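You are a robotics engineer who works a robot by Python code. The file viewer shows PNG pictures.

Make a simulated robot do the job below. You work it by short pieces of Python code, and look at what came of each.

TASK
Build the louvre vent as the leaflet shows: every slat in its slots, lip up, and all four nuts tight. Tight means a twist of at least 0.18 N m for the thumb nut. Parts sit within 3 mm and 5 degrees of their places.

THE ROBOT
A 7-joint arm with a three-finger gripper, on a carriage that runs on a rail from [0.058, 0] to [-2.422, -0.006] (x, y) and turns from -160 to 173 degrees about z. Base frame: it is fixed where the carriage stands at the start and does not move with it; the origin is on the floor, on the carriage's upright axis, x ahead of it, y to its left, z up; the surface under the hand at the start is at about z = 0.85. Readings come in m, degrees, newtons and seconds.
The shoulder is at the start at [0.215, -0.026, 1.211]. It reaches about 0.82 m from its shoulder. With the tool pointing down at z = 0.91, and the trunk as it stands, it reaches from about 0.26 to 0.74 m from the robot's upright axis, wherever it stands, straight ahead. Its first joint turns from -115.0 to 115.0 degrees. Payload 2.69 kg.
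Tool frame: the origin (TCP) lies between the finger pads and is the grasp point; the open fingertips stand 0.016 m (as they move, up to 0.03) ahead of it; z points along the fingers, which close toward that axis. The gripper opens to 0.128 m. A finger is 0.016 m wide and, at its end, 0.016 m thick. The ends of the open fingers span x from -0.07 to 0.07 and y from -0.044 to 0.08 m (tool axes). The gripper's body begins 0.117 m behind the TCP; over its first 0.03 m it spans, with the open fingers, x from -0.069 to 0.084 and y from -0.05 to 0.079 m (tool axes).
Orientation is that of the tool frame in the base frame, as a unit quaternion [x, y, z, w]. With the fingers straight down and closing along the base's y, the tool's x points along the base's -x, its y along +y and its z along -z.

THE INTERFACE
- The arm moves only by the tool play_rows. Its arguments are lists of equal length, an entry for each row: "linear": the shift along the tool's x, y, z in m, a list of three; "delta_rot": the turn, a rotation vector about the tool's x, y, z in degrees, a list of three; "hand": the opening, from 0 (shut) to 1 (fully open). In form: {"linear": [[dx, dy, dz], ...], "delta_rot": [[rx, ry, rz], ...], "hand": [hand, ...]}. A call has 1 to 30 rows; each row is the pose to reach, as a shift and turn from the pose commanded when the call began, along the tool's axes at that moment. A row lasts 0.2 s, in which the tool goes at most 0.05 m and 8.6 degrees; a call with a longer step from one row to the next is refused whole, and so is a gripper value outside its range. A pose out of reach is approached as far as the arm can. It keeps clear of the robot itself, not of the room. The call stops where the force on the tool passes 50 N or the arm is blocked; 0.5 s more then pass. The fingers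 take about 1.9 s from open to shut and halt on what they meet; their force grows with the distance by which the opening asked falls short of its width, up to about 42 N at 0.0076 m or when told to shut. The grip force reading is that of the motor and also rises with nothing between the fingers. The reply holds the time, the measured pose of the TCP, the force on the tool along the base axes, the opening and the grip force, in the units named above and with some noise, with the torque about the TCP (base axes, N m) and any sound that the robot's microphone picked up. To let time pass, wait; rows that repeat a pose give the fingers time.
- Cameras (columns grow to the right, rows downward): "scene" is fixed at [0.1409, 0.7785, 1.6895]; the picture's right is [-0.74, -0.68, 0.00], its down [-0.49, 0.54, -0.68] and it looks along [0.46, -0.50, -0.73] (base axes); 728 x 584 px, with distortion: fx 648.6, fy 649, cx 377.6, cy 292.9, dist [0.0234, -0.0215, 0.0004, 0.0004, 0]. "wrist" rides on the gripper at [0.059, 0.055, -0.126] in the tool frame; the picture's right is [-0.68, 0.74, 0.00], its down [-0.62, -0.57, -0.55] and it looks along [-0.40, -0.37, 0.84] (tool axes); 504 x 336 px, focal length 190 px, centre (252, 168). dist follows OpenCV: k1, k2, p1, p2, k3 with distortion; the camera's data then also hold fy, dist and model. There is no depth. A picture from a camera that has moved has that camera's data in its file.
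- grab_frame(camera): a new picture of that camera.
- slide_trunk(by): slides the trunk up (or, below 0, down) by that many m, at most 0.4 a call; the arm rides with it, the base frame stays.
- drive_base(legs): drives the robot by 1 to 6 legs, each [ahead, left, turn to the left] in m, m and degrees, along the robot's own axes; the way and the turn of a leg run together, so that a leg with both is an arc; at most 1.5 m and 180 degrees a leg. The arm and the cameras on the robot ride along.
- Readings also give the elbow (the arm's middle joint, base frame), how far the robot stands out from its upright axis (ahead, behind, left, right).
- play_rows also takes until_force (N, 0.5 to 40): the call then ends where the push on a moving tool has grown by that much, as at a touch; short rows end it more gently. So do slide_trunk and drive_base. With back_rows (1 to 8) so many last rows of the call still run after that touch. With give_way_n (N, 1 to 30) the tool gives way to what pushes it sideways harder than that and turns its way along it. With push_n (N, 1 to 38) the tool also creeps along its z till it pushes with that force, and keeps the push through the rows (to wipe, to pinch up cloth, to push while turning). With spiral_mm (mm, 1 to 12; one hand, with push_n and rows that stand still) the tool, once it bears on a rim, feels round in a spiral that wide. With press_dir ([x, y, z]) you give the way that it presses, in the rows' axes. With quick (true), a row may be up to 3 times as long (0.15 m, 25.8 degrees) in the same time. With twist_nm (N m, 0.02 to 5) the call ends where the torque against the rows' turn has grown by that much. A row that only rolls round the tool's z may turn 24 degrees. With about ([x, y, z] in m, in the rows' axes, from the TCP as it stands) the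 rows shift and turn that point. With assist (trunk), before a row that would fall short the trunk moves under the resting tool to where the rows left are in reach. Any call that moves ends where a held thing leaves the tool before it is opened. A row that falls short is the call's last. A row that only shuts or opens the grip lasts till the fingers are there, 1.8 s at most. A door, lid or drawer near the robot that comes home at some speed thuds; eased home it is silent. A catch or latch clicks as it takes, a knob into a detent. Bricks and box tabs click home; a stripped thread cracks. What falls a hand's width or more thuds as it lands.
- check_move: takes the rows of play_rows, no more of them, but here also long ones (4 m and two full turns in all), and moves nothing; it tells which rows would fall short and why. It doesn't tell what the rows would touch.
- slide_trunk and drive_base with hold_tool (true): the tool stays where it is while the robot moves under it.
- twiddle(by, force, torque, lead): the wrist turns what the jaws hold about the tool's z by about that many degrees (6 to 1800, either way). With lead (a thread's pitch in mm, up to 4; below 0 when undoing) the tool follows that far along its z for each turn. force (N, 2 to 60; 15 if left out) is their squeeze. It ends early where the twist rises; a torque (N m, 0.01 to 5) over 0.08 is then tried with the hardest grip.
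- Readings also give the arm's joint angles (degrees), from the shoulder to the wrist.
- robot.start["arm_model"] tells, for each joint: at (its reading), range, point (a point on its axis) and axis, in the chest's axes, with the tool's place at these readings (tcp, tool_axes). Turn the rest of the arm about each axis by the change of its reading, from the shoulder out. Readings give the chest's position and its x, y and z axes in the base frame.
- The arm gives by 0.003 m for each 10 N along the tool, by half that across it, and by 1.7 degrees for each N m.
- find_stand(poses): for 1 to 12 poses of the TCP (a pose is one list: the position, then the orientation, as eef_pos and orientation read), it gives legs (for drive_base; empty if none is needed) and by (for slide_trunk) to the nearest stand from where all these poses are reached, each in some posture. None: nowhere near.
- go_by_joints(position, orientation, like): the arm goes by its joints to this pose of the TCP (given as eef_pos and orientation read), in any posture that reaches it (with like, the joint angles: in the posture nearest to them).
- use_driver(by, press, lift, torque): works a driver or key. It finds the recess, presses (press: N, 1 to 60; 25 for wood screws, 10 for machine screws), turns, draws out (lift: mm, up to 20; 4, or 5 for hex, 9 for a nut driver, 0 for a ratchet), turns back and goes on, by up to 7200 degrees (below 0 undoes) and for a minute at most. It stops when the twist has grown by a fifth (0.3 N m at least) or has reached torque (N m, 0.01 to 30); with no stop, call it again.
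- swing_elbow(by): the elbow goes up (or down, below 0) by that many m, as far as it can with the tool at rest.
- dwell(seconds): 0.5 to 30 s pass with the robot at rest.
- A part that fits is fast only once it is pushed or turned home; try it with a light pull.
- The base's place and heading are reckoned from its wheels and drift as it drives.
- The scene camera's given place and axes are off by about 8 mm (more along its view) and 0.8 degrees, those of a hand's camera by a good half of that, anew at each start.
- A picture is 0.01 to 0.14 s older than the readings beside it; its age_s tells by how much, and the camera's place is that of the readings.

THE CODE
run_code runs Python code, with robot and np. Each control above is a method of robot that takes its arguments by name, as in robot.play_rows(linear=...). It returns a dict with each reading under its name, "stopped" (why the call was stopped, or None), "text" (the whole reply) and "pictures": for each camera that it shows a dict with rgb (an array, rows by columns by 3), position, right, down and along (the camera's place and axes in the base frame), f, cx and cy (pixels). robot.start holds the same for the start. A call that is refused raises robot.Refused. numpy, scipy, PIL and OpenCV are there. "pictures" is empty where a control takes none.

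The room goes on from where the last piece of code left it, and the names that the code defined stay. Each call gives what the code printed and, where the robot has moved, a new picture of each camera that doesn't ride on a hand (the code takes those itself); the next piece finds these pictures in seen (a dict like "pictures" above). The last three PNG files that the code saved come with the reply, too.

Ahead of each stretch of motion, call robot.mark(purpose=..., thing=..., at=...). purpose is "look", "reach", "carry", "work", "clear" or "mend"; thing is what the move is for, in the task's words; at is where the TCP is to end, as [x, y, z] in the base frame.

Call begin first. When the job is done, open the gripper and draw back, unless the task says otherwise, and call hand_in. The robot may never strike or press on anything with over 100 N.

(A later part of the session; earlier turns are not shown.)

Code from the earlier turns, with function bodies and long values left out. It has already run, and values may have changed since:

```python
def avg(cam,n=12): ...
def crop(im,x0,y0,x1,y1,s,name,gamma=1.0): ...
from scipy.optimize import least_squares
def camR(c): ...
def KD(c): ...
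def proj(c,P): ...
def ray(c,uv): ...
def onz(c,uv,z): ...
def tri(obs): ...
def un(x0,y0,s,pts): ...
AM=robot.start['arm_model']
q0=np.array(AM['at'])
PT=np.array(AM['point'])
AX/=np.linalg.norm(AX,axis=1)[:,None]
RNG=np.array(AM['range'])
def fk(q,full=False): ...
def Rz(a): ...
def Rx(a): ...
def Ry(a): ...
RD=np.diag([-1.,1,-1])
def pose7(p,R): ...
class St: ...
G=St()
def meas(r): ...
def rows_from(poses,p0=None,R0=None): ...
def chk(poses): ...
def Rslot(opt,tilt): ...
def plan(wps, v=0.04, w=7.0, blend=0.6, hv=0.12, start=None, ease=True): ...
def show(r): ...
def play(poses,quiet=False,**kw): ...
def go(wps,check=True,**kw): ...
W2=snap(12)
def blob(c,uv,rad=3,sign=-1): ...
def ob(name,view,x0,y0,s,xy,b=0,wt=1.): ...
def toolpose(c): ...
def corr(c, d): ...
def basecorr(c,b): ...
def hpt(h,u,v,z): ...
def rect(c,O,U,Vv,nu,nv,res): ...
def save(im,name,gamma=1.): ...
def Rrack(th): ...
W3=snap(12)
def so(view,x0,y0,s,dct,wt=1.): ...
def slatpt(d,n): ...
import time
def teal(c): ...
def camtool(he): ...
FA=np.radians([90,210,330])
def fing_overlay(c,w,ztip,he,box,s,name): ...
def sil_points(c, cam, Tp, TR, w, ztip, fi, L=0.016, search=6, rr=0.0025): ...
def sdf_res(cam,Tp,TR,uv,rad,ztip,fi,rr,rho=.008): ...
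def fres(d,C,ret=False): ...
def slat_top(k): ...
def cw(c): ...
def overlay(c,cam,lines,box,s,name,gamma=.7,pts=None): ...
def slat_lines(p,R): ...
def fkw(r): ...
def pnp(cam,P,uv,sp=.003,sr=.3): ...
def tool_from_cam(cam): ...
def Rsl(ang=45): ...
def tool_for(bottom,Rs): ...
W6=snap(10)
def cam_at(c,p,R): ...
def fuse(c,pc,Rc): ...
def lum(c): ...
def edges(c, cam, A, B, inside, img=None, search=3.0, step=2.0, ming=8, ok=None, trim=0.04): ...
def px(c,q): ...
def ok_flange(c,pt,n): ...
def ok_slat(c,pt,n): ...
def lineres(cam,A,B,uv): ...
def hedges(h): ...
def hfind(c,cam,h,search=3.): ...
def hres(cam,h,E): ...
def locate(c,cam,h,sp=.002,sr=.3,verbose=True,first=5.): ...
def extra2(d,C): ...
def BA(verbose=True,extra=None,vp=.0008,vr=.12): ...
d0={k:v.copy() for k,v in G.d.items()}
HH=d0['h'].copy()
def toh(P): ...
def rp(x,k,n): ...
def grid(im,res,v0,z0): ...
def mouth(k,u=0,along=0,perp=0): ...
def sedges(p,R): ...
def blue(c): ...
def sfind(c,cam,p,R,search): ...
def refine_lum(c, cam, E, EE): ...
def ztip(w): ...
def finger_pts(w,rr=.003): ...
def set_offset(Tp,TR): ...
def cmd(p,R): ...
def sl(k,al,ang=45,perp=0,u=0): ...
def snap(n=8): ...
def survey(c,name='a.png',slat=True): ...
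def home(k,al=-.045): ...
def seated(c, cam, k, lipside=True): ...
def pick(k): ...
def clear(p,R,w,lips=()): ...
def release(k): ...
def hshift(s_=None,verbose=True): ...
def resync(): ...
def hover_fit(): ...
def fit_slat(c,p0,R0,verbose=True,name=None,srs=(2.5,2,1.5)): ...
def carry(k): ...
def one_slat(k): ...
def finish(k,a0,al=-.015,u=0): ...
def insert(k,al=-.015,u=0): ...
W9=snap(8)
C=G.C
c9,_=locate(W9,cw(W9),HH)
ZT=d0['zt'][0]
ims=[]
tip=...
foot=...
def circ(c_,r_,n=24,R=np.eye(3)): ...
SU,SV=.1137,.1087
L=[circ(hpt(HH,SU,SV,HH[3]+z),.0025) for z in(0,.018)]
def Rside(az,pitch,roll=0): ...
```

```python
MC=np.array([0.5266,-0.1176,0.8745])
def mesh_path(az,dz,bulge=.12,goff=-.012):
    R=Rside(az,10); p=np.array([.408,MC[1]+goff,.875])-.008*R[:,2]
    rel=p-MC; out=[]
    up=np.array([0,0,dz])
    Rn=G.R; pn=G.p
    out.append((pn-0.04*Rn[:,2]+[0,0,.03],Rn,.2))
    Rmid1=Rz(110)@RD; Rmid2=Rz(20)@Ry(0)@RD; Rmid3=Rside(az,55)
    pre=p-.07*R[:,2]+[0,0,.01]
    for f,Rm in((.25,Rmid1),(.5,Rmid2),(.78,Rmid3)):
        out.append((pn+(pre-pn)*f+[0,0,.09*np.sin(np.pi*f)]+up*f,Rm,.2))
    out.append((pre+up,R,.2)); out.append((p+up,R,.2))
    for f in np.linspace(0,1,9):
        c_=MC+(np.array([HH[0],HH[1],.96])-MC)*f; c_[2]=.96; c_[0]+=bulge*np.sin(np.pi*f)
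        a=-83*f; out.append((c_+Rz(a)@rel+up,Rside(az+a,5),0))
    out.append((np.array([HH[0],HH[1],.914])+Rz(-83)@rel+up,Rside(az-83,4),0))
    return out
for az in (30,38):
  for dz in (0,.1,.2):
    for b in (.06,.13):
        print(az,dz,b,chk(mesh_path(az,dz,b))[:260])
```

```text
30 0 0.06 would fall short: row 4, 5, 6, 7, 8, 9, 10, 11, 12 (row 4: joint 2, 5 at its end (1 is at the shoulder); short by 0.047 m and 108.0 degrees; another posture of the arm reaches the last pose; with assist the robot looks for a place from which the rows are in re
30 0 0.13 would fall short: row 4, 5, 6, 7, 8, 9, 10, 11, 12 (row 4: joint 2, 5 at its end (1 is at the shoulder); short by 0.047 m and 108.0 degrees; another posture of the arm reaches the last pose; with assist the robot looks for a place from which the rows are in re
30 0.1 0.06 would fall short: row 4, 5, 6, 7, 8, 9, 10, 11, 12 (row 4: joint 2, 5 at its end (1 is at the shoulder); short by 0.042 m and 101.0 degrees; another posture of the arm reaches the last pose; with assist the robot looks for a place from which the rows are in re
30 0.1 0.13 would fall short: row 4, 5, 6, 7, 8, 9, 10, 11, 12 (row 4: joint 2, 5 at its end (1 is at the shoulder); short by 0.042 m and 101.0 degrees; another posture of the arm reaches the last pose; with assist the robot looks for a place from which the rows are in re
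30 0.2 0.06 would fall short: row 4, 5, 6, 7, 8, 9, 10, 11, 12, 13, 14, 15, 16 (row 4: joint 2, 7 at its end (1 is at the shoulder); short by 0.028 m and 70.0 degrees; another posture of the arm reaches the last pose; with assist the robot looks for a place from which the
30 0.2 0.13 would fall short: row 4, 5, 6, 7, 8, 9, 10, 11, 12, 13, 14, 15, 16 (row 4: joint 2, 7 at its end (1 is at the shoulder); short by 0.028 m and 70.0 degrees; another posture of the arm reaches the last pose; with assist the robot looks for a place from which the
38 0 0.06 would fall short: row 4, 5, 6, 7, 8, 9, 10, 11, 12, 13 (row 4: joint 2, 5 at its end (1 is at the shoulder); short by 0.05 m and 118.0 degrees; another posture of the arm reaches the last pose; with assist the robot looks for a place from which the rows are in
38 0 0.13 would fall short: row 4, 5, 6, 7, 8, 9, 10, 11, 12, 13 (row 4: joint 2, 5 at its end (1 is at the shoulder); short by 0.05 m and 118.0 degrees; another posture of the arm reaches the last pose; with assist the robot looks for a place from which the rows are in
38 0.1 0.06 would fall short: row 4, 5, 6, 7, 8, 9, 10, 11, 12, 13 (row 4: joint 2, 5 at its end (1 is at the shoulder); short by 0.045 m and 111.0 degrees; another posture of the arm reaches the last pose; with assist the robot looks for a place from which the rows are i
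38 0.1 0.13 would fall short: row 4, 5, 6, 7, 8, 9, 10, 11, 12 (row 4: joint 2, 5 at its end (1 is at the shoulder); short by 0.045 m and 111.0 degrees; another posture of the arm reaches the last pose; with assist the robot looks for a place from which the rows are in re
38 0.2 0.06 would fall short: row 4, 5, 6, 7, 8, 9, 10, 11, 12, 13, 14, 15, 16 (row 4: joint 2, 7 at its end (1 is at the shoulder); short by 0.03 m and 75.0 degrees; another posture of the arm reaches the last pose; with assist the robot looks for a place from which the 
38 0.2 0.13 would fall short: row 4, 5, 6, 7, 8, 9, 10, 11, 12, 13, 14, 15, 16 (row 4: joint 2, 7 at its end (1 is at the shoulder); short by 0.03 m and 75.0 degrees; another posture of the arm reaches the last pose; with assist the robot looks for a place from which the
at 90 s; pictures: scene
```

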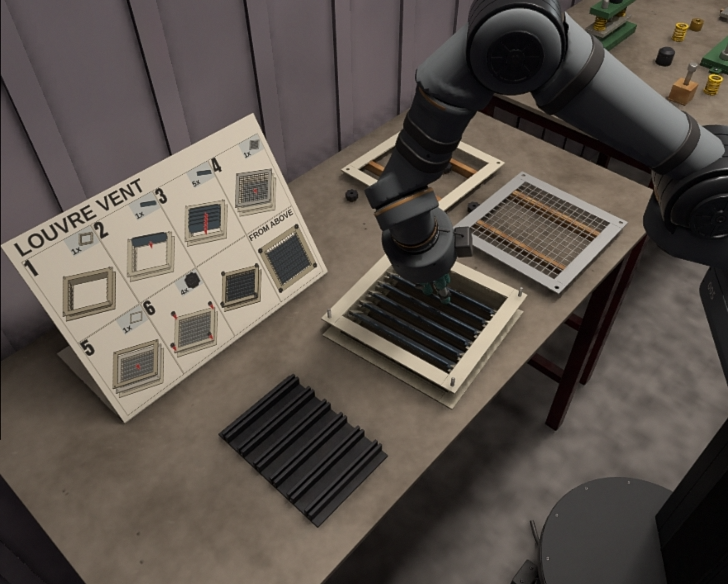

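```python
def rodr(a,t):
    K=np.array([[0,-a[2],a[1]],[a[2],0,-a[0]],[-a[1],a[0],0]]); return np.eye(3)+np.sin(t)*K+(1-np.cos(t))*K@K
TCP0=np.array(AM['tcp']);TA0=np.array(AM['tool_axes']).T
def fkJ(q,base):
    R=Rz(base[1]);t=np.array([base[0],0.0006,base[2]]);pts=[];axs=[]
    for i in range(7):
        pts.append(R@PT[i]+t);axs.append(R@AX[i])
        Ri=rodr(AX[i],np.radians(q[i]-q0[i])); t=t+R@(PT[i]-Ri@PT[i]);R=R@Ri
    p=R@TCP0+t;pts=np.array(pts);axs=np.array(axs)
    return p,R@TA0,np.vstack([np.cross(axs,p-pts).T,axs.T]),pts
def logR(M):
    w=np.array([M[2,1]-M[1,2],M[0,2]-M[2,0],M[1,0]-M[0,1]])/2; s=np.linalg.norm(w); c=(np.trace(M)-1)/2
    return w*(np.arctan2(s,c)/s) if s>1e-9 else w
def ik(p,R,q,base,n=60,center=0.0):
    q=np.array(q,float); W=np.array([1,1,1,.25,.25,.25])
    for it in range(n):
        pc,Rc,J,pts=fkJ(q,base); e=np.r_[p-pc,logR(R@Rc.T)]*W; J=J*W[:,None]
        if np.linalg.norm(e)<2e-5 and (center==0 or it>4): break
        Jp=J.T@np.linalg.inv(J@J.T+1e-4*np.eye(6)); dq=Jp@e
        if center and it<4:
            x=(q-RNG.mean(1))/(RNG[:,1]-RNG[:,0])*2; dq+=(np.eye(7)-np.linalg.pinv(J)@J)@(-center*x**3)
        m=np.abs(dq).max(); dq*=min(1,.35/max(m,1e-9))
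        q=np.clip(q+np.degrees(dq),RNG[:,0],RNG[:,1])
    return q,np.linalg.norm(e),pts,np.linalg.svd(J,compute_uv=False)[-1]
rng=np.random.default_rng(0)
def sols(p,R,base,n=60):
    out=[]
    for i in range(n):
        q,e,pts,sv=ik(p,R,rng.uniform(RNG[:,0]*.9,RNG[:,1]*.9),base)
        if e<1e-4: out.append((q,pts,sv,np.minimum(q-RNG[:,0],RNG[:,1]-q).min()))
    return out
t=time.time()
az=35;R=Rside(az,10); p=np.array([.408,-.13,.875])-.008*R[:,2]
R2=Rside(az-83,4); p2=hpt(HH,-.012,.1187,.914)-.008*R2[:,2]
for nm,pp,RR in (('pick',p,R),('place',p2,R2)):
  for base in ((.055,35.8,1.23),(.055,35.8,1.03)):
    S_=sols(pp,RR,base,50); S_.sort(key=lambda s:-s[3]); print(nm,base,len(S_))
    for q,pts,sv,m in S_[:9]: print('  ',q.round(0),'sh',pts[2].round(2),'el',pts[3].round(2),'wr',pts[5].round(2),'sv',round(sv,3))
print(time.time()-t)
```

```text
pick (0.055, 35.8, 1.23) 25
   [  44.   97.   97.   82.   10.   96. -119.] sh [0.26 0.01 1.23] el [ 0.19 -0.26  1.16] wr [ 0.18 -0.29  0.93] sv 0.081
   [  83.   51.   99.  106. -107.  -75.   92.] sh [ 0.21 -0.08  1.23] el [ 0.17 -0.36  1.15] wr [ 0.18 -0.29  0.93] sv 0.077
   [  25.  113.  101.   66. -103. -110.  135.] sh [0.26 0.06 1.23] el [ 0.2  -0.2   1.14] wr [ 0.18 -0.29  0.93] sv 0.072
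   [  92.   39.  100.  108. -101.  -75.   87.] sh [ 0.19 -0.09  1.23] el [ 0.17 -0.37  1.15] wr [ 0.18 -0.29  0.93] sv 0.076
   [  24.  115.  101.   64. -102. -111.  136.] sh [0.26 0.07 1.23] el [ 0.2  -0.2   1.14] wr [ 0.18 -0.29  0.93] sv 0.071
   [  20.  117.  102.   60. -100. -114.  140.] sh [0.26 0.08 1.23] el [ 0.2  -0.19  1.14] wr [ 0.18 -0.29  0.93] sv 0.069
   [  20.  118.  102.   59. -100. -115.  140.] sh [0.25 0.08 1.23] el [ 0.2  -0.19  1.13] wr [ 0.18 -0.29  0.93] sv 0.068
   [  10.  126.  106.   48.    2.  123. -114.] sh [0.25 0.1  1.23] el [ 0.2  -0.16  1.12] wr [ 0.18 -0.29  0.93] sv 0.056
   [107.  12. 101. 111. -87. -79.  82.] sh [ 0.15 -0.11  1.23] el [ 0.19 -0.39  1.14] wr [ 0.18 -0.29  0.93] sv 0.077
pick (0.055, 35.8, 1.03) 11
   [  43.   98.   58.  116. -109. -102.  125.] sh [0.26 0.02 1.03] el [ 0.19 -0.24  1.15] wr [ 0.18 -0.29  0.93] sv 0.107
   [  44.   97.   58.  117.    8.  101. -118.] sh [0.26 0.01 1.03] el [ 0.19 -0.24  1.15] wr [ 0.18 -0.29  0.93] sv 0.112
   [  47.   94.   57.  120.    9.   99. -118.] sh [0.26 0.   1.03] el [ 0.19 -0.25  1.16] wr [ 0.18 -0.29  0.93] sv 0.113
   [  30.  109.   60.  107.    5.  109. -117.] sh [0.26 0.05 1.03] el [ 0.2  -0.21  1.14] wr [ 0.18 -0.29  0.93] sv 0.104
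   [  29.  111.   60.  106. -104. -110.  135.] sh [0.26 0.05 1.03] el [ 0.2  -0.2   1.14] wr [ 0.18 -0.29  0.93] sv 0.103
   [  65.   75.   56.  132.   16.   88. -121.] sh [ 0.24 -0.04  1.03] el [ 0.18 -0.29  1.16] wr [ 0.18 -0.29  0.93] sv 0.114
   [  67.   73.   56.  133. -112.  -87.  109.] sh [ 0.24 -0.05  1.03] el [ 0.18 -0.3   1.16] wr [ 0.18 -0.29  0.93] sv 0.101
   [  16.  121.   63.   96.  -97. -118.  144.] sh [0.25 0.09 1.03] el [ 0.2  -0.18  1.13] wr [ 0.18 -0.29  0.93] sv 0.094
   [  76.   62.   57.  138. -111.  -82.  103.] sh [ 0.22 -0.07  1.03] el [ 0.17 -0.32  1.16] wr [ 0.18 -0.29  0.93] sv 0.095
place (0.055, 35.8, 1.23) 31
   [ -32.    3.  100.   61. -105.  114. -144.] sh [0.16 0.18 1.23] el [0.28 0.43 1.14] wr [0.33 0.53 0.93] sv 0.046
   [ -30.    1.  100.   62. -104.  114. -144.] sh [0.17 0.18 1.23] el [0.28 0.43 1.14] wr [0.33 0.53 0.93] sv 0.046
   [ -34.    6.  100.   61. -105.  114. -145.] sh [0.16 0.18 1.23] el [0.28 0.43 1.14] wr [0.33 0.53 0.93] sv 0.046
   [ -27.   -5.  100.   61. -103.  115. -145.] sh [0.18 0.17 1.23] el [0.28 0.43 1.14] wr [0.33 0.53 0.93] sv 0.045
   [ -37.   11.  100.   61. -107.  113. -145.] sh [0.15 0.19 1.23] el [0.28 0.43 1.14] wr [0.33 0.53 0.93] sv 0.046
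   [ -20.  -14.  101.   60. -102.  117. -146.] sh [0.19 0.17 1.23] el [0.29 0.42 1.14] wr [0.33 0.53 0.93] sv 0.045
   [ -69.   53.  112.   28.  138. -114.   88.] sh [0.06 0.19 1.23] el [0.22 0.39 1.09] wr [0.33 0.53 0.93] sv 0.042
   [ -65.   48.  108.   38.  139. -114.   94.] sh [0.07 0.19 1.23] el [0.23 0.4  1.11] wr [0.33 0.53 0.93] sv 0.044
   [ -18.  -17.  101.   59. -101.  117. -147.] sh [0.2  0.16 1.23] el [0.29 0.42 1.14] wr [0.33 0.53 0.93] sv 0.045
place (0.055, 35.8, 1.03) 30
   [ -68.   52.   66.   82.  138. -112.   96.] sh [0.06 0.19 1.03] el [0.23 0.41 1.11] wr [0.33 0.53 0.93] sv 0.081
   [ -67.   50.   66.   84.  138. -112.   97.] sh [0.07 0.19 1.03] el [0.24 0.41 1.12] wr [0.33 0.53 0.93] sv 0.081
   [ -32.    4.   61.   99. -106.  115. -147.] sh [0.16 0.18 1.03] el [0.28 0.42 1.14] wr [0.33 0.53 0.93] sv 0.076
   [ -57.   37.   63.   91.  141. -113.  102.] sh [0.1  0.19 1.03] el [0.25 0.42 1.13] wr [0.33 0.53 0.93] sv 0.083
   [ -18.  -17.   61.   97. -102.  119. -149.] sh [0.2  0.16 1.03] el [0.29 0.42 1.14] wr [0.33 0.53 0.93] sv 0.074
   [ -17.  -19.   61.   97. -102.  119. -150.] sh [0.2  0.16 1.03] el [0.29 0.41 1.14] wr [0.33 0.53 0.93] sv 0.074
   [ -15.  -20.   61.   96. -102.  120. -150.] sh [0.2  0.16 1.03] el [0.29 0.41 1.14] wr [0.33 0.53 0.93] sv 0.074
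   [ -51.   30.   62.   94.  143. -113.  104.] sh [0.11 0.19 1.03] el [0.26 0.42 1.13] wr [0.33 0.53 0.93] sv 0.084
   [ -13.  -24.   62.   96. -102.  121. -151.] sh [0.21 0.15 1.03] el [0.29 0.41 1.14] wr [0.33 0.53 0.93] sv 0.074
8.590937614440918
at 90 s; pictures: none, as the robot has not moved
```

```python
def simpath(poses,q,base,center=.15,show_every=4):
    Q=[];worst=0
    for i,(p,R,h) in enumerate(poses):
        q,e,pts,sv=ik(np.array(p),R,q,base,center=center); Q.append(q); worst=max(worst,e)
        if show_every and (i%show_every==0 or i==len(poses)-1): print('  ',i,q.round(0),'el',pts[3].round(2),'wr',pts[5].round(2),'e',round(e,4),'sv',round(sv,3))
    return np.array(Q),worst
def carry_poses(az,bulge,n=21,zc=.955):
    R=Rside(az,10); p=np.array([.408,-.13,.875])-.008*R[:,2]; rel=p-MC; out=[(p,R,0)]
    for f in np.linspace(0,1,n):
        c_=MC+(np.array([HH[0],HH[1],zc])-MC)*f; c_[2]=zc; c_[0]+=bulge*np.sin(np.pi*f)
        out.append((c_+Rz(-83*f)@rel,Rside(az-83*f,5),0))
    out.append((np.array([HH[0],HH[1],.914])+Rz(-83)@rel,Rside(az-83,4),0)); return out
for cz in (1.23,1.13):
  for b in (.05,.13):
    print(cz,b); Q,w_=simpath(carry_poses(35,b),[55,85,97,90,12,92,-119],(.055,35.8,cz),show_every=3); print(' worst',w_,'max step',np.abs(np.diff(Q,axis=0)).max(0).round(0))
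qa=np.array(G.last['joint angles']);qb,_,_,_=ik(np.array([.408,-.13,.895])-.08*Rside(35,10)[:,2],Rside(35,10),[55,85,97,90,12,92,-119],(.055,35.8,1.23))
print(qb)
for f in np.linspace(0,1,9):
    p,R,J,pts=fkJ(qa+(qb-qa)*f,(.055,35.8,1.23)); print(p.round(3),R[:,2].round(2),R[:,1].round(2),pts[5].round(2))
```

```text
1.23 0.05
   0 [  56.   85.   97.   91.   15.   88. -121.] el [ 0.18 -0.29  1.16] wr [ 0.18 -0.29  0.93] e 0.0 sv 0.084
   3 [  52.   97.   88.  118.   23.   78. -130.] el [ 0.14 -0.27  1.21] wr [ 0.17 -0.21  0.98] e 0.0 sv 0.097
   6 [  46.  124.   98.  133.   34.   52. -139.] el [ 0.06 -0.19  1.16] wr [ 0.17 -0.08  0.98] e 0.0 sv 0.057
   9 [  19.  135.   99.  134.   22.   43. -127.] el [ 0.12 -0.16  1.15] wr [ 0.2  -0.02  0.98] e 0.2179 sv 0.053
   12 [ 112.  135.   94.  130. -121.  100.  -76.] el [-0.1   0.03  1.17] wr [ 0.02 -0.04  0.98] e 0.4197 sv 0.087
   15 [ 112.  135.   88.  120. -116.   99.  -92.] el [-0.11  0.03  1.2 ] wr [-0.04 -0.01  0.98] e 0.488 sv 0.099
   18 [ 112.  135.   86.  107. -109.   99. -108.] el [-0.11  0.03  1.22] wr [-0.09  0.02  0.98] e 0.5411 sv 0.093
   21 [ 112.  135.   86.   91. -103.  104. -125.] el [-0.11  0.03  1.21] wr [-0.14  0.06  0.98] e 0.5909 sv 0.085
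   22 [ 112.  135.   96.   80. -104.  106. -128.] el [-0.1   0.03  1.17] wr [-0.15  0.06  0.94] e 0.5906 sv 0.076
 worst 0.5909098666237013 max step [54. 12. 11. 13. 59. 47. 29.]
1.23 0.13
   0 [  56.   85.   97.   91.   15.   88. -121.] el [ 0.18 -0.29  1.16] wr [ 0.18 -0.29  0.93] e 0.0 sv 0.084
   3 [  48.   94.   88.  117.   28.   81. -132.] el [ 0.17 -0.27  1.21] wr [ 0.19 -0.21  0.98] e 0.0 sv 0.097
   6 [  29.  110.   96.  131.   52.   80. -157.] el [ 0.2  -0.22  1.17] wr [ 0.23 -0.08  0.98] e 0.0 sv 0.092
   9 [ -37.  122.   91.  126.   73.  138. -172.] el [ 0.34 -0.03  1.19] wr [0.26 0.05 0.98] e 0.0 sv 0.06
   12 [ -63.  100.   88.  120.  130.  147. -145.] el [0.37 0.18 1.2 ] wr [0.29 0.18 0.98] e 0.0 sv 0.061
   15 [ -57.   58.   85.  123.  164.  124. -110.] el [0.33 0.36 1.22] wr [0.27 0.31 1.  ] e 0.2033 sv 0.051
   18 [-91.  56.  65. 147. 164.  95. -84.] el [0.1  0.42 1.32] wr [0.07 0.33 1.1 ] e 0.5691 sv 0.052
   21 [-112.   57.   53.  147.  164.   86.  -86.] el [-0.03  0.37  1.38] wr [-0.03  0.32  1.15] e 0.7658 sv 0.056
   22 [-112.   56.   59.  147.  164.   81.  -81.] el [-0.04  0.38  1.35] wr [-0.03  0.31  1.12] e 0.7701 sv 0.057
 worst 0.7701077999005278 max step [30. 23. 11. 13. 20. 27. 14.]
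1.13 0.05
   0 [  51.   90.   77.  109.   14.   90. -121.] el [ 0.18 -0.28  1.16] wr [ 0.18 -0.29  0.93] e 0.0 sv 0.1
   3 [  46.  102.   66.  133.   19.   84. -127.] el [ 0.15 -0.25  1.21] wr [ 0.17 -0.21  0.98] e 0.0 sv 0.111
   6 [  27.  131.   72.  147.   36.   69. -140.] el [ 0.11 -0.18  1.18] wr [ 0.17 -0.08  0.98] e 0.0002 sv 0.095
   9 [ -10.  135.   85.  147.   61.   87. -172.] el [ 0.22 -0.14  1.12] wr [0.21 0.02 0.95] e 0.094 sv 0.076
   12 [ -85.  117.   69.  142.  131.  154. -147.] el [0.3  0.19 1.2 ] wr [0.21 0.18 0.98] e 0.0 sv 0.059
   15 [ -71.   60.   63.  147.  164.  123. -100.] el [0.24 0.39 1.23] wr [0.19 0.32 1.01] e 0.2934 sv 0.043
   18 [-112.   66.   42.  147.  164.  107.  -97.] el [0.   0.34 1.32] wr [0.   0.33 1.08] e 0.661 sv 0.053
   21 [-112.   58.   40.  147.  164.   99. -100.] el [-0.03  0.33  1.33] wr [-0.03  0.34  1.09] e 0.7624 sv 0.054
   22 [-112.   58.   45.  147.  164.   94.  -94.] el [-0.03  0.35  1.31] wr [-0.03  0.33  1.07] e 0.7684 sv 0.055
 worst 0.7683609093237351 max step [72. 33. 14. 10. 26. 71. 19.]
1.13 0.13
   0 [  51.   90.   77.  109.   14.   90. -121.] el [ 0.18 -0.28  1.16] wr [ 0.18 -0.29  0.93] e 0.0 sv 0.1
   3 [  43.   99.   66.  132.   25.   86. -129.] el [ 0.18 -0.25  1.21] wr [ 0.19 -0.21  0.98] e 0.0 sv 0.11
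   6 [  14.  118.   71.  145.   50.   88. -151.] el [ 0.22 -0.19  1.19] wr [ 0.23 -0.08  0.98] e 0.0 sv 0.098
   9 [ -41.  124.   70.  143.   77.  136. -167.] el [ 0.33 -0.02  1.2 ] wr [0.26 0.05 0.98] e 0.0 sv 0.06
   12 [ -63.  101.   67.  137.  135.  141. -141.] el [0.36 0.18 1.21] wr [0.29 0.18 0.98] e 0.0 sv 0.059
   15 [ -56.   56.   64.  141.  164.  122. -110.] el [0.32 0.35 1.22] wr [0.26 0.31 1.  ] e 0.2167 sv 0.047
   18 [-99.  63.  49. 147. 164. 104. -98.] el [0.07 0.37 1.29] wr [0.06 0.35 1.06] e 0.5877 sv 0.053
   21 [-112.   58.   40.  147.  164.   99. -100.] el [-0.03  0.33  1.33] wr [-0.03  0.34  1.09] e 0.7623 sv 0.054
   22 [-112.   58.   45.  147.  164.   94.  -94.] el [-0.03  0.35  1.31] wr [-0.03  0.33  1.07] e 0.7684 sv 0.055
 worst 0.7683509988105226 max step [22. 28. 11. 10. 20. 18. 11.]
[  63.1665   85.5597   90.8796   88.99      3.002    95.9914 -118.9893]
[0.547 0.17  0.923] [ 0.05 -0.42 -0.91] [ 0.12 -0.9   0.42] [0.53 0.29 1.18]
[0.521 0.054 0.908] [-0.25 -0.43 -0.87] [-0.31 -0.82  0.49] [0.59 0.17 1.15]
[ 0.465 -0.026  0.897] [-0.52 -0.26 -0.81] [-0.62 -0.54  0.57] [0.61 0.05 1.12]
[ 0.403 -0.066  0.891] [-0.68  0.06 -0.74] [-0.73 -0.18  0.66] [ 0.59 -0.08  1.1 ]
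[ 0.357 -0.076  0.889] [-0.64  0.43 -0.64] [-0.65  0.16  0.75] [ 0.53 -0.2   1.07]
[ 0.336 -0.075  0.891] [-0.39  0.75 -0.53] [-0.42  0.37  0.83] [ 0.45 -0.28  1.04]
[ 0.338 -0.084  0.896] [-0.    0.91 -0.42] [-0.15  0.41  0.9 ] [ 0.34 -0.34  1.01]
[ 0.347 -0.117  0.902] [ 0.44  0.85 -0.3 ] [0.06 0.3  0.95] [ 0.22 -0.35  0.98]
[ 0.343 -0.175  0.909] [ 0.81  0.56 -0.17] [0.14 0.1  0.98] [ 0.12 -0.33  0.96]
at 90 s; pictures: none, as the robot has not moved
```

```python
for base in ((.055,35.8,1.23),(.055,35.8,1.13),(.055,35.8,1.03),(.055,10,1.13),(-.08,25,1.13)):
  for b in (.08,.15):
    Q,w_=simpath(carry_poses(35,b),[70,65,90,106,-107,-80,100],base,show_every=0); 
    print(base,b,'worst',round(w_,4),'max step',np.abs(np.diff(Q,axis=0)).max(0).round(0),'min',Q.min(0).round(0),'max',Q.max(0).round(0))
Q,w_=simpath(carry_poses(35,.15),[70,65,90,106,-107,-80,100],(.055,35.8,1.13),show_every=2)
```

```text
(0.055, 35.8, 1.23) 0.08 worst 0.3214 max step [28. 18. 12. 13. 26. 27. 14.] min [  -2.   64.   87.   86. -111. -164.   29.] max [ 74. 135. 155. 140. -25. -45.  99.]
(0.055, 35.8, 1.23) 0.15 worst 0.0 max step [42. 17. 12. 13. 42. 35. 43.] min [ -75.   40.   86.   48. -111. -154.   49.] max [ 74. 110. 111. 139. 140. -73. 141.]
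(0.055, 35.8, 1.13) 0.08 worst 0.0218 max step [24. 15. 12. 10. 54. 32. 42.] min [ -90.   46.   66.   73. -112. -163.   76.] max [ 72. 135.  82. 147. 138. -69. 147.]
(0.055, 35.8, 1.13) 0.15 worst 0.0005 max step [21. 11. 12.  9. 31. 20. 20.] min [ -77.   47.   66.   73. -112. -144.   76.] max [ 72. 116.  83. 147. 138. -76. 136.]
(0.055, 35.8, 1.03) 0.08 worst 0.0712 max step [24. 17. 13. 10. 34. 14. 12.] min [ -88.   49.   43.   85. -112. -120.   92.] max [ 72. 135.  65. 147. 138. -85. 129.]
(0.055, 35.8, 1.03) 0.15 worst 0.0 max step [19. 15. 13.  8. 22. 14. 12.] min [ -75.   49.   43.   85. -112. -113.   92.] max [ 72. 129.  65. 147. 138. -85. 125.]
(0.055, 10, 1.13) 0.08 worst 0.3256 max step [51. 41. 56. 10. 50. 43. 73.] min [ -67.   62.   68.   98. -116. -164.   -2.] max [ 54. 135. 155. 147.  -5. -64. 100.]
(0.055, 10, 1.13) 0.15 worst 0.0012 max step [21. 16. 12. 10. 36. 23. 25.] min [ -99.   30.   66.   74. -114. -150.   76.] max [ 54. 124.  82. 147. 145. -68. 139.]
(-0.08, 25, 1.13) 0.08 worst 0.0 max step [19.  7. 12. 14. 20. 11. 15.] min [ -73.   31.   66.   43.  -83. -134.   81.] max [ 50. 100.  93. 147. 133. -89. 130.]
(-0.08, 25, 1.13) 0.15 worst 0.0 max step [14.  6. 12. 12. 15.  7.  9.] min [ -62.   31.   66.   43.  -83. -123.   81.] max [ 50.  86.  93. 140. 133. -89. 126.]
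   0 [  70.   69.   78.  121. -112.  -78.   99.] el [ 0.17 -0.33  1.16] wr [ 0.18 -0.29  0.93] e 0.0 sv 0.092
   2 [  65.   75.   67.  136. -108.  -82.   96.] el [ 0.17 -0.31  1.21] wr [ 0.19 -0.25  0.98] e 0.0 sv 0.094
   4 [ 50.  90.  71. 146. -97. -76.  79.] el [ 0.19 -0.28  1.19] wr [ 0.21 -0.17  0.98] e 0.0 sv 0.086
   6 [ 18. 111.  72. 147. -74. -90.  78.] el [ 0.24 -0.2   1.18] wr [ 0.24 -0.08  0.98] e 0.0004 sv 0.095
   8 [ -15.  116.   72.  147.  -30. -121.   94.] el [ 0.32 -0.1   1.18] wr [0.27 0.01 0.98] e 0.0004 sv 0.056
   10 [ -48.  112.   69.  140.   29. -144.  134.] el [0.37 0.06 1.2 ] wr [0.29 0.1  0.98] e 0.0 sv 0.047
   12 [ -72.  108.   66.  128.   53. -122.  134.] el [0.33 0.18 1.22] wr [0.31 0.18 0.98] e 0.0 sv 0.079
   14 [ -77.   95.   66.  119.   71. -108.  127.] el [0.31 0.26 1.22] wr [0.32 0.27 0.98] e 0.0 sv 0.088
   16 [ -76.   80.   67.  110.   89. -100.  118.] el [0.28 0.32 1.21] wr [0.33 0.35 0.98] e 0.0 sv 0.095
   18 [-72.  66.  69. 100. 109. -99. 109.] el [0.27 0.37 1.2 ] wr [0.33 0.42 0.98] e 0.0 sv 0.092
   20 [ -68.   54.   72.   87.  128. -105.  102.] el [0.25 0.4  1.19] wr [0.33 0.49 0.98] e 0.0 sv 0.083
   22 [ -64.   47.   83.   73.  138. -111.  102.] el [0.25 0.42 1.13] wr [0.33 0.53 0.94] e 0.0 sv 0.071
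at 90 s; pictures: none, as the robot has not moved
```

```python
R=Rside(0,10); p=np.array([.408,MC[1],.875])-.008*R[:,2]
R2=Rside(97,6); p2=hpt(HH,0,-.1187,.922)-.008*R2[:,2]
for nm,pp,RR,bases in (('pre',p-.06*R[:,2],R,((-.2,0,1.23),(-.3,0,1.23),(-.3,0,1.13))),('place',p2,R2,((.055,0,1.23),(.055,0,1.13)))):
  for base in bases:
    S_=sols(pp,RR,base,50); S_.sort(key=lambda s:-s[3]); print(nm,base,len(S_))
    for sg in(1,-1):
      for q,pts,sv,m in [s for s in S_ if s[0][5]*sg>0][:4]: print('  ',q.round(0),'sh',pts[2].round(2),'el',pts[3].round(2),'wr',pts[5].round(2),'sv',round(sv,3))
```

```text
pre (-0.2, 0, 1.23) 27
   [ -32.  102.   97.  108.   77.  108. -148.] sh [-0.01  0.08  1.23] el [ 0.09 -0.18  1.16] wr [ 0.07 -0.12  0.94] sv 0.102
   [ -14.   85.  100.  116.   74.  114. -162.] sh [0.01 0.04 1.23] el [ 0.1  -0.22  1.14] wr [ 0.07 -0.12  0.94] sv 0.094
   [ 102. -111.   95.  103.  146.  122. -129.] sh [-0.17 -0.15  1.23] el [ 0.11 -0.11  1.17] wr [ 0.07 -0.12  0.94] sv 0.082
   [ 104. -112.   95.  102.  147.  121. -129.] sh [-0.18 -0.15  1.23] el [ 0.1  -0.11  1.17] wr [ 0.07 -0.12  0.94] sv 0.083
   [ -24.   95.   98.  112.  -33. -110.   97.] sh [0.   0.06 1.23] el [ 0.09 -0.2   1.15] wr [ 0.07 -0.12  0.94] sv 0.077
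   [ -16.   88.  100.  115.  -32. -113.   94.] sh [0.01 0.04 1.23] el [ 0.1  -0.22  1.15] wr [ 0.07 -0.12  0.94] sv 0.072
   [  -6.   76.  103.  119.  -29. -117.   91.] sh [0.02 0.02 1.23] el [ 0.11 -0.24  1.13] wr [ 0.07 -0.12  0.94] sv 0.066
   [  -5.   75.  103.  119.  -29. -118.   90.] sh [0.02 0.02 1.23] el [ 0.11 -0.24  1.13] wr [ 0.07 -0.12  0.94] sv 0.065
pre (-0.3, 0, 1.23) 23
   [ -26.   75.   95.  102.   96.  111. -139.] sh [-0.1   0.07  1.23] el [ 0.09 -0.14  1.17] wr [ 0.07 -0.12  0.94] sv 0.102
   [ -53.  103.   95.   83.  102.   95. -117.] sh [-0.15  0.13  1.23] el [ 0.04 -0.09  1.17] wr [ 0.07 -0.12  0.94] sv 0.098
   [  72.  -79.   95.   99.  149.  115. -127.] sh [-0.19 -0.15  1.23] el [ 0.09 -0.11  1.17] wr [ 0.07 -0.12  0.94] sv 0.099
   [ 106. -112.   97.   74.  161.   85. -115.] sh [-0.28 -0.15  1.23] el [-0.   -0.12  1.16] wr [ 0.07 -0.12  0.94] sv 0.106
   [ -24.   73.   95.  103.  -11. -113.  113.] sh [-0.1   0.06  1.23] el [ 0.09 -0.15  1.17] wr [ 0.07 -0.12  0.94] sv 0.089
   [ -20.   68.   96.  105.   -9. -115.  113.] sh [-0.09  0.06  1.23] el [ 0.1  -0.15  1.17] wr [ 0.07 -0.12  0.94] sv 0.087
   [ -43.   93.   95.   91.  -18. -101.  117.] sh [-0.13  0.11  1.23] el [ 0.06 -0.11  1.17] wr [ 0.07 -0.12  0.94] sv 0.1
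   [ -43.   93.   95.   91.  -18. -101.  117.] sh [-0.13  0.11  1.23] el [ 0.06 -0.11  1.17] wr [ 0.07 -0.12  0.94] sv 0.1
pre (-0.3, 0, 1.13) 24
   [ -44.   94.   75.  111.  100.  101. -126.] sh [-0.13  0.11  1.13] el [ 0.06 -0.11  1.17] wr [ 0.07 -0.12  0.94] sv 0.098
   [ -62.  110.   76.   98.  104.   91. -112.] sh [-0.17  0.14  1.13] el [ 0.03 -0.07  1.16] wr [ 0.07 -0.12  0.94] sv 0.105
   [ -23.   71.   76.  124.   95.  114. -143.] sh [-0.1   0.06  1.13] el [ 0.1  -0.15  1.17] wr [ 0.07 -0.12  0.94] sv 0.084
   [ -14.   60.   77.  129.   93.  121. -150.] sh [-0.09  0.04  1.13] el [ 0.11 -0.17  1.16] wr [ 0.07 -0.12  0.94] sv 0.076
   [ -39.   89.   75.  114.  -16. -104.  116.] sh [-0.12  0.1   1.13] el [ 0.07 -0.12  1.17] wr [ 0.07 -0.12  0.94] sv 0.092
   [ -36.   85.   75.  117.  -15. -106.  115.] sh [-0.11  0.09  1.13] el [ 0.07 -0.13  1.17] wr [ 0.07 -0.12  0.94] sv 0.09
   [ -34.   84.   75.  117.  -15. -107.  115.] sh [-0.11  0.09  1.13] el [ 0.08 -0.13  1.17] wr [ 0.07 -0.12  0.94] sv 0.089
   [ -34.   83.   75.  118.  -14. -107.  114.] sh [-0.11  0.09  1.13] el [ 0.08 -0.13  1.17] wr [ 0.07 -0.12  0.94] sv 0.089
place (0.055, 0, 1.23) 36
   [  30.   -9.   94.   74.   27.  109. -114.] sh [ 0.25 -0.08  1.23] el [ 0.52 -0.18  1.17] wr [ 0.59 -0.21  0.95] sv 0.063
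   [  29.   -8.   94.   74.   27.  109. -115.] sh [ 0.25 -0.07  1.23] el [ 0.52 -0.18  1.17] wr [ 0.59 -0.21  0.95] sv 0.063
   [  46.  -32.   96.   68.   33.  110. -110.] sh [ 0.22 -0.11  1.23] el [ 0.5  -0.18  1.17] wr [ 0.59 -0.21  0.95] sv 0.061
   [  49.  -36.   96.   66.   34.  110. -109.] sh [ 0.22 -0.12  1.23] el [ 0.49 -0.18  1.16] wr [ 0.59 -0.21  0.95] sv 0.061
   [  23.   -0.   94.   74.  -85. -109.  135.] sh [ 0.26 -0.06  1.23] el [ 0.52 -0.17  1.17] wr [ 0.59 -0.21  0.95] sv 0.056
   [  19.    7.   94.   74.  -87. -110.  135.] sh [ 0.26 -0.05  1.23] el [ 0.52 -0.17  1.17] wr [ 0.59 -0.21  0.95] sv 0.055
   [  31.  -12.   94.   73.  -82. -109.  136.] sh [ 0.25 -0.08  1.23] el [ 0.52 -0.18  1.17] wr [ 0.59 -0.21  0.95] sv 0.057
   [   8.   21.   95.   71.  -90. -113.  138.] sh [ 0.27 -0.02  1.23] el [ 0.52 -0.16  1.17] wr [ 0.59 -0.21  0.95] sv 0.054
place (0.055, 0, 1.13) 32
   [  42.  -27.   75.   91.   32.  109. -112.] sh [ 0.23 -0.1   1.13] el [ 0.51 -0.18  1.17] wr [ 0.59 -0.21  0.95] sv 0.079
   [  46.  -32.   76.   89.   33.  109. -111.] sh [ 0.22 -0.11  1.13] el [ 0.5  -0.18  1.17] wr [ 0.59 -0.21  0.95] sv 0.079
   [  40.  -23.   75.   92.   31.  109. -113.] sh [ 0.24 -0.1   1.13] el [ 0.51 -0.18  1.17] wr [ 0.59 -0.21  0.95] sv 0.08
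   [  39.  -22.   75.   92.   31.  108. -113.] sh [ 0.24 -0.1   1.13] el [ 0.51 -0.18  1.17] wr [ 0.59 -0.21  0.95] sv 0.08
   [  21.    4.   74.   95.  -87. -109.  135.] sh [ 0.26 -0.06  1.13] el [ 0.52 -0.17  1.17] wr [ 0.59 -0.21  0.95] sv 0.072
   [  28.   -7.   74.   95.  -84. -109.  135.] sh [ 0.25 -0.07  1.13] el [ 0.52 -0.18  1.17] wr [ 0.59 -0.21  0.95] sv 0.072
   [  19.    6.   74.   95.  -87. -109.  135.] sh [ 0.26 -0.05  1.13] el [ 0.52 -0.17  1.17] wr [ 0.59 -0.21  0.95] sv 0.071
   [  28.   -7.   74.   95.  -84. -109.  135.] sh [ 0.25 -0.07  1.13] el [ 0.52 -0.18  1.17] wr [ 0.59 -0.21  0.95] sv 0.073
at 90 s; pictures: none, as the robot has not moved
```

```python
ct=camtool(G.d['he'])
def floc(fi,rho,tau,z):
    f=FA[fi]; return np.array([rho*np.cos(f)-tau*np.sin(f),rho*np.sin(f)+tau*np.cos(f),z])
def disc(fi,rho,tau,z,rad):
    return np.array([floc(fi,rho+rad*np.cos(a),tau,z+rad*np.sin(a)) for a in np.linspace(0,2*np.pi,30)])
K={}
for nm,o in {'k1open':((1092,270),(340,436)),'k2open':((1328,362),(114,590))}.items():
    uv=un(0,0,3,o); s=least_squares(lambda x:np.r_[proj(ct,floc(0,x[0],-x[1],x[2]))[0]-uv[0],proj(ct,floc(2,x[0],x[1],x[2]))[0]-uv[1]],[.08,.01,-.03],x_scale=.001); print(nm,s.x,s.fun); K[nm]=s.x
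for nm,o in {'k1':((1012,412),(240,562)),'k2':((1128,817),(25,1010))}.items():
    uv=un(180,100,10,o); s=least_squares(lambda x:np.r_[proj(ct,floc(0,x[0],-x[1],x[2]))[0]-uv[0],proj(ct,floc(2,x[0],x[1],x[2]))[0]-uv[1]],[.04,.01,-.03],x_scale=.001); print(nm,s.x,s.fun); K[nm]=s.x
L=[]
for k,rad in (('k1',.007),('k2',.009)):
    x=K[k]; L+=[disc(0,x[0],-x[1],x[2],rad),disc(2,x[0],x[1],x[2],rad),disc(0,x[0],x[1],x[2],rad),disc(1,x[0],x[1],x[2],rad),disc(1,x[0],-x[1],x[2],rad)]
overlay(W3,ct,L,(160,110,330,290),7,'a.png')
# table edge and mesh thickness
print(onz(c9,un(330,70,9,[(600,735),(1000,325),(1340,10)]),ZT))
print(onz(C['W0'],un(0,0,2,[(240,228),(320,105),(385,10)]),ZT))
print(onz(C['W3'],un(0,0,3,[(790,22),(1000,330),(1224,655)]),ZT))
a_=onz(C['W2'],un(20,130,22,[(622,545)]),.8745)[0]; print(a_,[ (z,proj(C['W2'],a_-[0,0,z])[0]) for z in(.002,.003,.004)],un(20,130,22,[(668,525)]))
```

```text
k1open [ 0.0808  0.0058 -0.0222] [-0.0645 -0.2886  0.076   0.3402]
k2open [ 0.0814  0.006  -0.0661] [-0.2785 -1.4195  0.3633  1.8514]
k1 [ 0.0328  0.0053 -0.0082] [-0.0612 -0.3018  0.0643  0.3174]
k2 [ 0.0335  0.0072 -0.0533] [-0.0036 -0.0208  0.0039  0.0223]
[[ 0.3742 -0.0234  0.8517]
 [ 0.3796 -0.1248  0.8517]
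 [ 0.3785 -0.2126  0.8517]]
[[ 0.3807 -0.3885  0.8517]
 [ 0.3761 -0.2211  0.8517]
 [ 0.3753 -0.1208  0.8517]]
[[0.3757 0.4245 0.8517]
 [0.3762 0.5488 0.8517]
 [0.3761 0.7956 0.8517]]
[0.6447 0.0067 0.8745] [(0.002, array([ 49.3287, 153.4675])), (0.003, array([ 50.0867, 153.0582])), (0.004, array([ 50.8392, 152.6519]))] [[ 49.8864 153.3864]]
at 90 s; pictures: a.png
```

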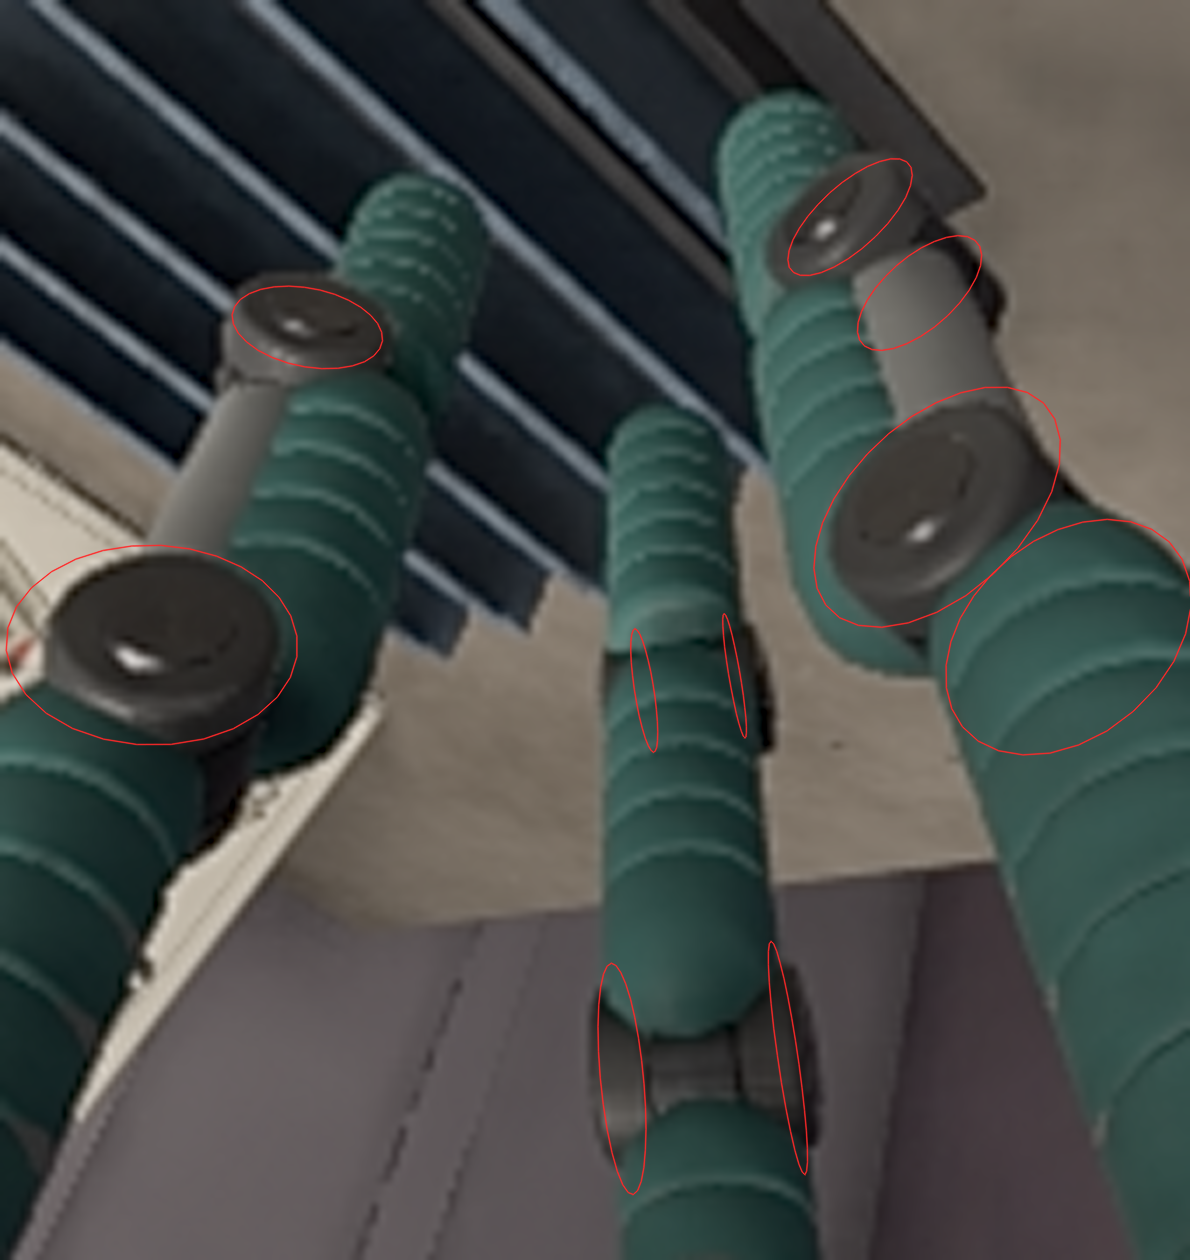

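```python
up=G.p-0.035*G.R[:,2]+[0,0,.03]
robot.mark(purpose='clear',thing='slat',at=up.tolist())
r=go([(up,G.R,0.19)],v=.03)
W10=snap(6)
robot.mark(purpose='reach',thing='mesh',at=[0.22,-0.135,0.987])
r=robot.drive_base(legs=[[0,0,-35.8],[-0.335,0,0]]); G.last=r; show(r); print(r['robot x, y, heading'],r['chest position'],r['chest axes'])
G.p,G.R=meas(r)
S10=avg('scene',10)
crop(S10['f32'],310,225,530,415,6,'a.png',0.6)
```

```text
t 91.8 p [0.5465, 0.1843, 0.985] F [1.0, 0.1, -0.2] T [0.0, 0.01, -0.01] w 0.024 gf 0.0 q [14.2, -15.0, 39.9, 112.2, -44.8, 52.7, -139.5] stop None
   | joints allow a turn about the tool's z of: [320.0, -30.0]
   err mm [ 1.1  1.4 -2.4] deg [-0.08  0.35 -0.09]
t 96.2 p [0.223, -0.1503, 0.9849] F [-0.1, 0.3, -0.2] T [0.01, 0.0, 0.02] w 0.024 gf 0.1 q [14.2, -14.9, 39.9, 112.1, -44.9, 52.7, -139.5] stop None
[-0.2829, -0.0015, -1.3] [-0.2806, -0.0004, 1.2311] [[0.9997, -0.0252, -0.0003], [0.0252, 0.9997, -0.0001], [0.0003, 0.0001, 1.0]]
at 96 s; pictures: scene, a.png
```

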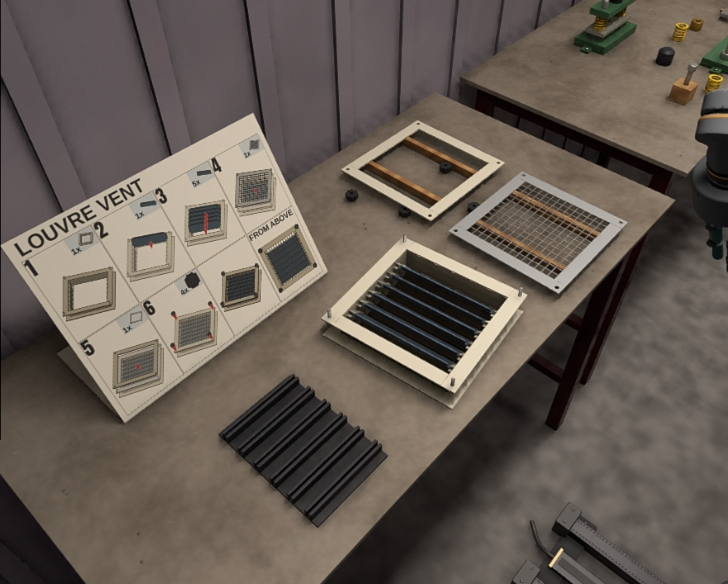

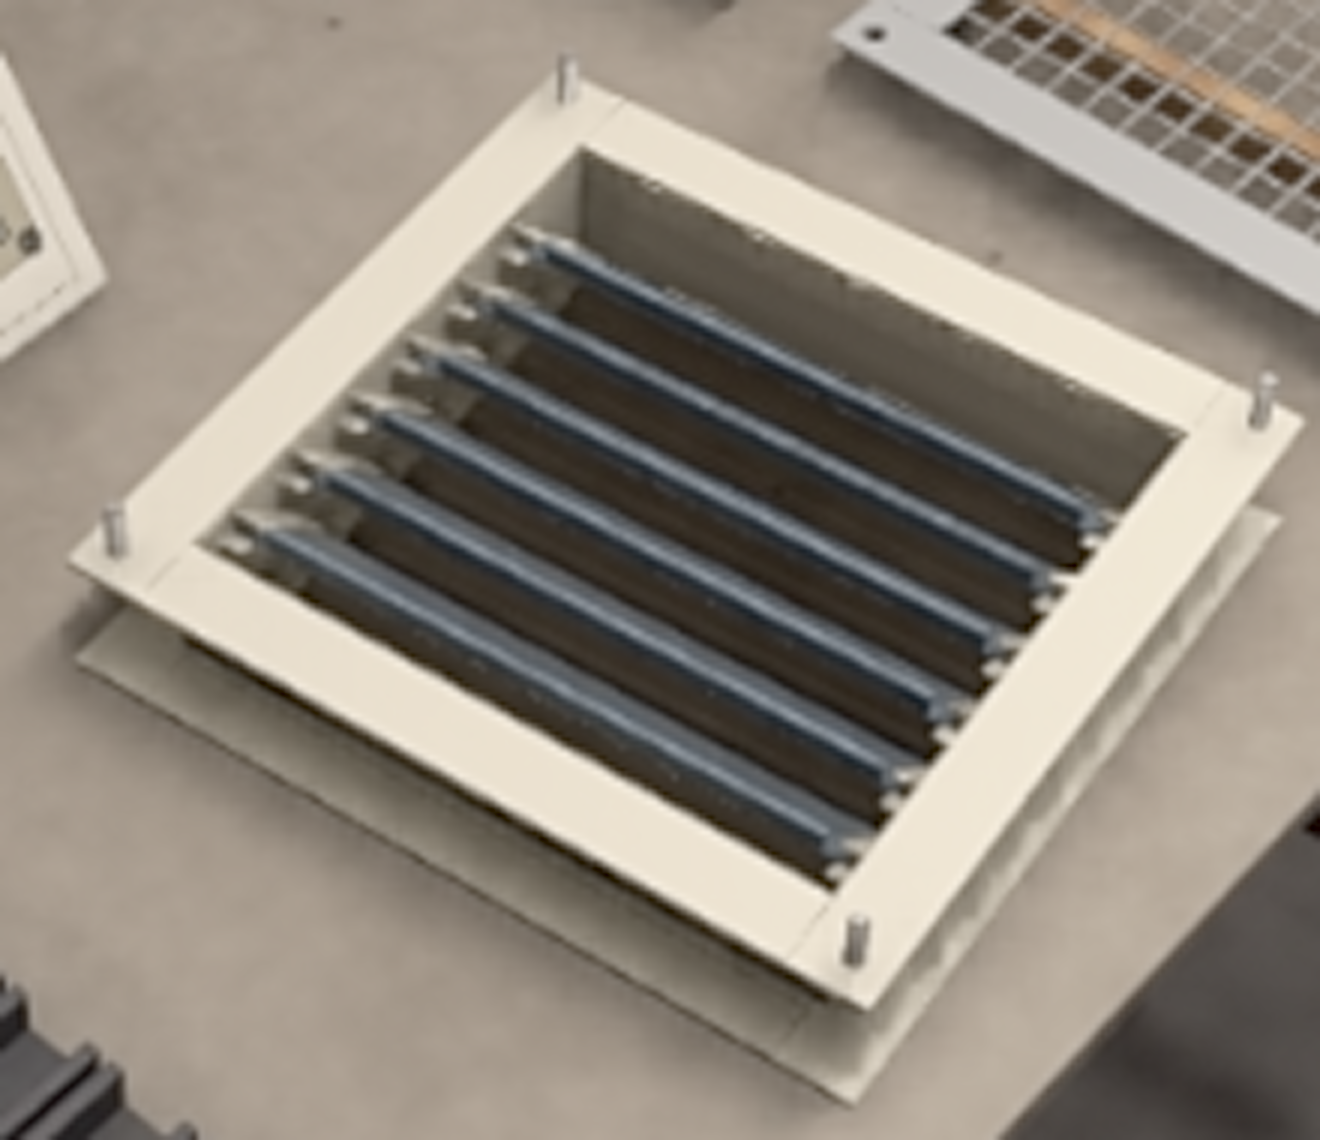

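```python
BASE=(-.2806,-1.4,1.231)
Rm=Rside(0,10)
pm_pre=np.array([.352,MC[1],.884])
qa=np.array(G.last['joint angles'])
for seed in ([-30,85,96,102,93,109,-140],[40,-20,95,105,130,120,-140],[60,-60,95,100,145,115,-130]):
    qb,e,pts,sv=ik(pm_pre,Rm,seed,BASE); print(qb.round(0),e,sv,pts[3].round(2),pts[5].round(2))
    for f in np.linspace(0,1,7):
        p,R,J,pts=fkJ(qa+(qb-qa)*f,BASE); print('   ',p.round(3),R[:,2].round(2),R[:,1].round(2),pts[5].round(2))
```

```text
[ -31.   80.   96.  100.   95.  110. -137.] 1.1070880739545008e-05 0.10390702845069302 [ 0.09 -0.14  1.17] [ 0.08 -0.12  0.93]
    [ 0.223 -0.149  0.985] [-0.21 -0.36 -0.91] [-0.45 -0.79  0.42] [ 0.28 -0.05  1.24]
    [ 0.136 -0.073  0.95 ] [-0.54  0.02 -0.84] [-0.75 -0.46  0.47] [ 0.29 -0.08  1.19]
    [0.118 0.036 0.947] [-0.55  0.51 -0.66] [-0.79 -0.06  0.61] [ 0.27 -0.11  1.13]
    [0.18  0.118 0.958] [-0.22  0.88 -0.43] [-0.58  0.24  0.78] [ 0.24 -0.13  1.08]
    [0.284 0.119 0.96 ] [ 0.32  0.92 -0.24] [-0.25  0.32  0.91] [ 0.2  -0.14  1.03]
    [0.363 0.028 0.936] [ 0.8   0.58 -0.15] [0.03 0.21 0.98] [ 0.14 -0.14  0.98]
    [ 0.352 -0.118  0.884] [ 0.98 -0.   -0.17] [0.17 0.   0.98] [ 0.08 -0.12  0.93]
[  41.  -38.  100.  113.  116.  148. -152.] 4.177140378961005e-07 0.06861263637227719 [ 0.17 -0.12  1.15] [ 0.08 -0.12  0.93]
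    [ 0.223 -0.149  0.985] [-0.21 -0.36 -0.91] [-0.45 -0.79  0.42] [ 0.28 -0.05  1.24]
    [ 0.092 -0.055  0.965] [-0.65  0.02 -0.76] [-0.66 -0.52  0.54] [ 0.27 -0.06  1.18]
    [0.051 0.075 0.999] [-0.73  0.54 -0.43] [-0.62 -0.24  0.75] [ 0.25 -0.08  1.12]
    [0.121 0.171 1.035] [-0.37  0.93 -0.1 ] [-0.39 -0.06  0.92] [ 0.22 -0.09  1.06]
    [0.253 0.171 1.023] [0.25 0.97 0.04] [-0.13 -0.01  0.99] [ 0.18 -0.1   1.01]
    [0.355 0.062 0.957] [ 0.79  0.61 -0.04] [ 0.07 -0.02  1.  ] [ 0.13 -0.11  0.97]
    [ 0.352 -0.118  0.884] [ 0.98 -0.   -0.17] [0.17 0.   0.98] [ 0.08 -0.12  0.93]
[  63.  -70.   97.  105.  142.  126. -132.] 2.43693318057769e-07 0.09463955115104468 [ 0.13 -0.11  1.16] [ 0.08 -0.12  0.93]
    [ 0.223 -0.149  0.985] [-0.21 -0.36 -0.91] [-0.45 -0.79  0.42] [ 0.28 -0.05  1.24]
    [ 0.113 -0.047  0.957] [-0.58  0.05 -0.81] [-0.73 -0.48  0.49] [ 0.28 -0.06  1.18]
    [0.083 0.082 0.975] [-0.62  0.56 -0.55] [-0.71 -0.12  0.69] [ 0.26 -0.07  1.13]
    [0.149 0.172 0.998] [-0.28  0.92 -0.27] [-0.45  0.12  0.89] [ 0.23 -0.09  1.07]
    [0.267 0.169 0.987] [ 0.28  0.95 -0.13] [-0.11  0.16  0.98] [ 0.19 -0.1   1.02]
    [0.357 0.06  0.936] [ 0.79  0.6  -0.14] [0.12 0.07 0.99] [ 0.14 -0.11  0.97]
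    [ 0.352 -0.118  0.884] [ 0.98 -0.   -0.17] [0.17 0.   0.98] [ 0.08 -0.12  0.93]
at 96 s; pictures: none, as the robot has not moved
```

```python
qb,_,_,_=ik(pm_pre,Rm,[-15,55,96,108,100,120,-145],BASE)
wps=[]
for f in np.linspace(0,1,7)[1:-1]:
    p,R,J,pts=fkJ(qa+(qb-qa)*f,BASE); lin=G.p+(pm_pre-G.p)*f
    pp=lin+(p-lin)*np.array([.6,.5,.6]); pp[0]=min(pp[0],.325); wps.append((pp,R,.19))
wps.append((pm_pre,Rm,.19,.8))
ps=plan(wps,w=7.8); print(len(ps),chk(ps))
Q,w_=simpath(ps,qa,BASE,center=.05)
if 'every row' in chk(ps):
    robot.mark(purpose='reach',thing='mesh',at=pm_pre.tolist())
    r=play(ps); W11=snap(10); crop(W11['f32'],0,0,504,336,3,'a.png',.8)
```

```text
Traceback (most recent call last):
  File "code55", line 8, in <module>
    ps=plan(wps,w=7.8); print(len(ps),chk(ps))
                                      ~~~^^^^
  File "code7", line 14, in chk
    r=robot.check_move(**rows_from(poses)); return r['text']
Refused: linear must be a list of 1 to 30 entries
at 96 s; pictures: none, as the robot has not moved
```

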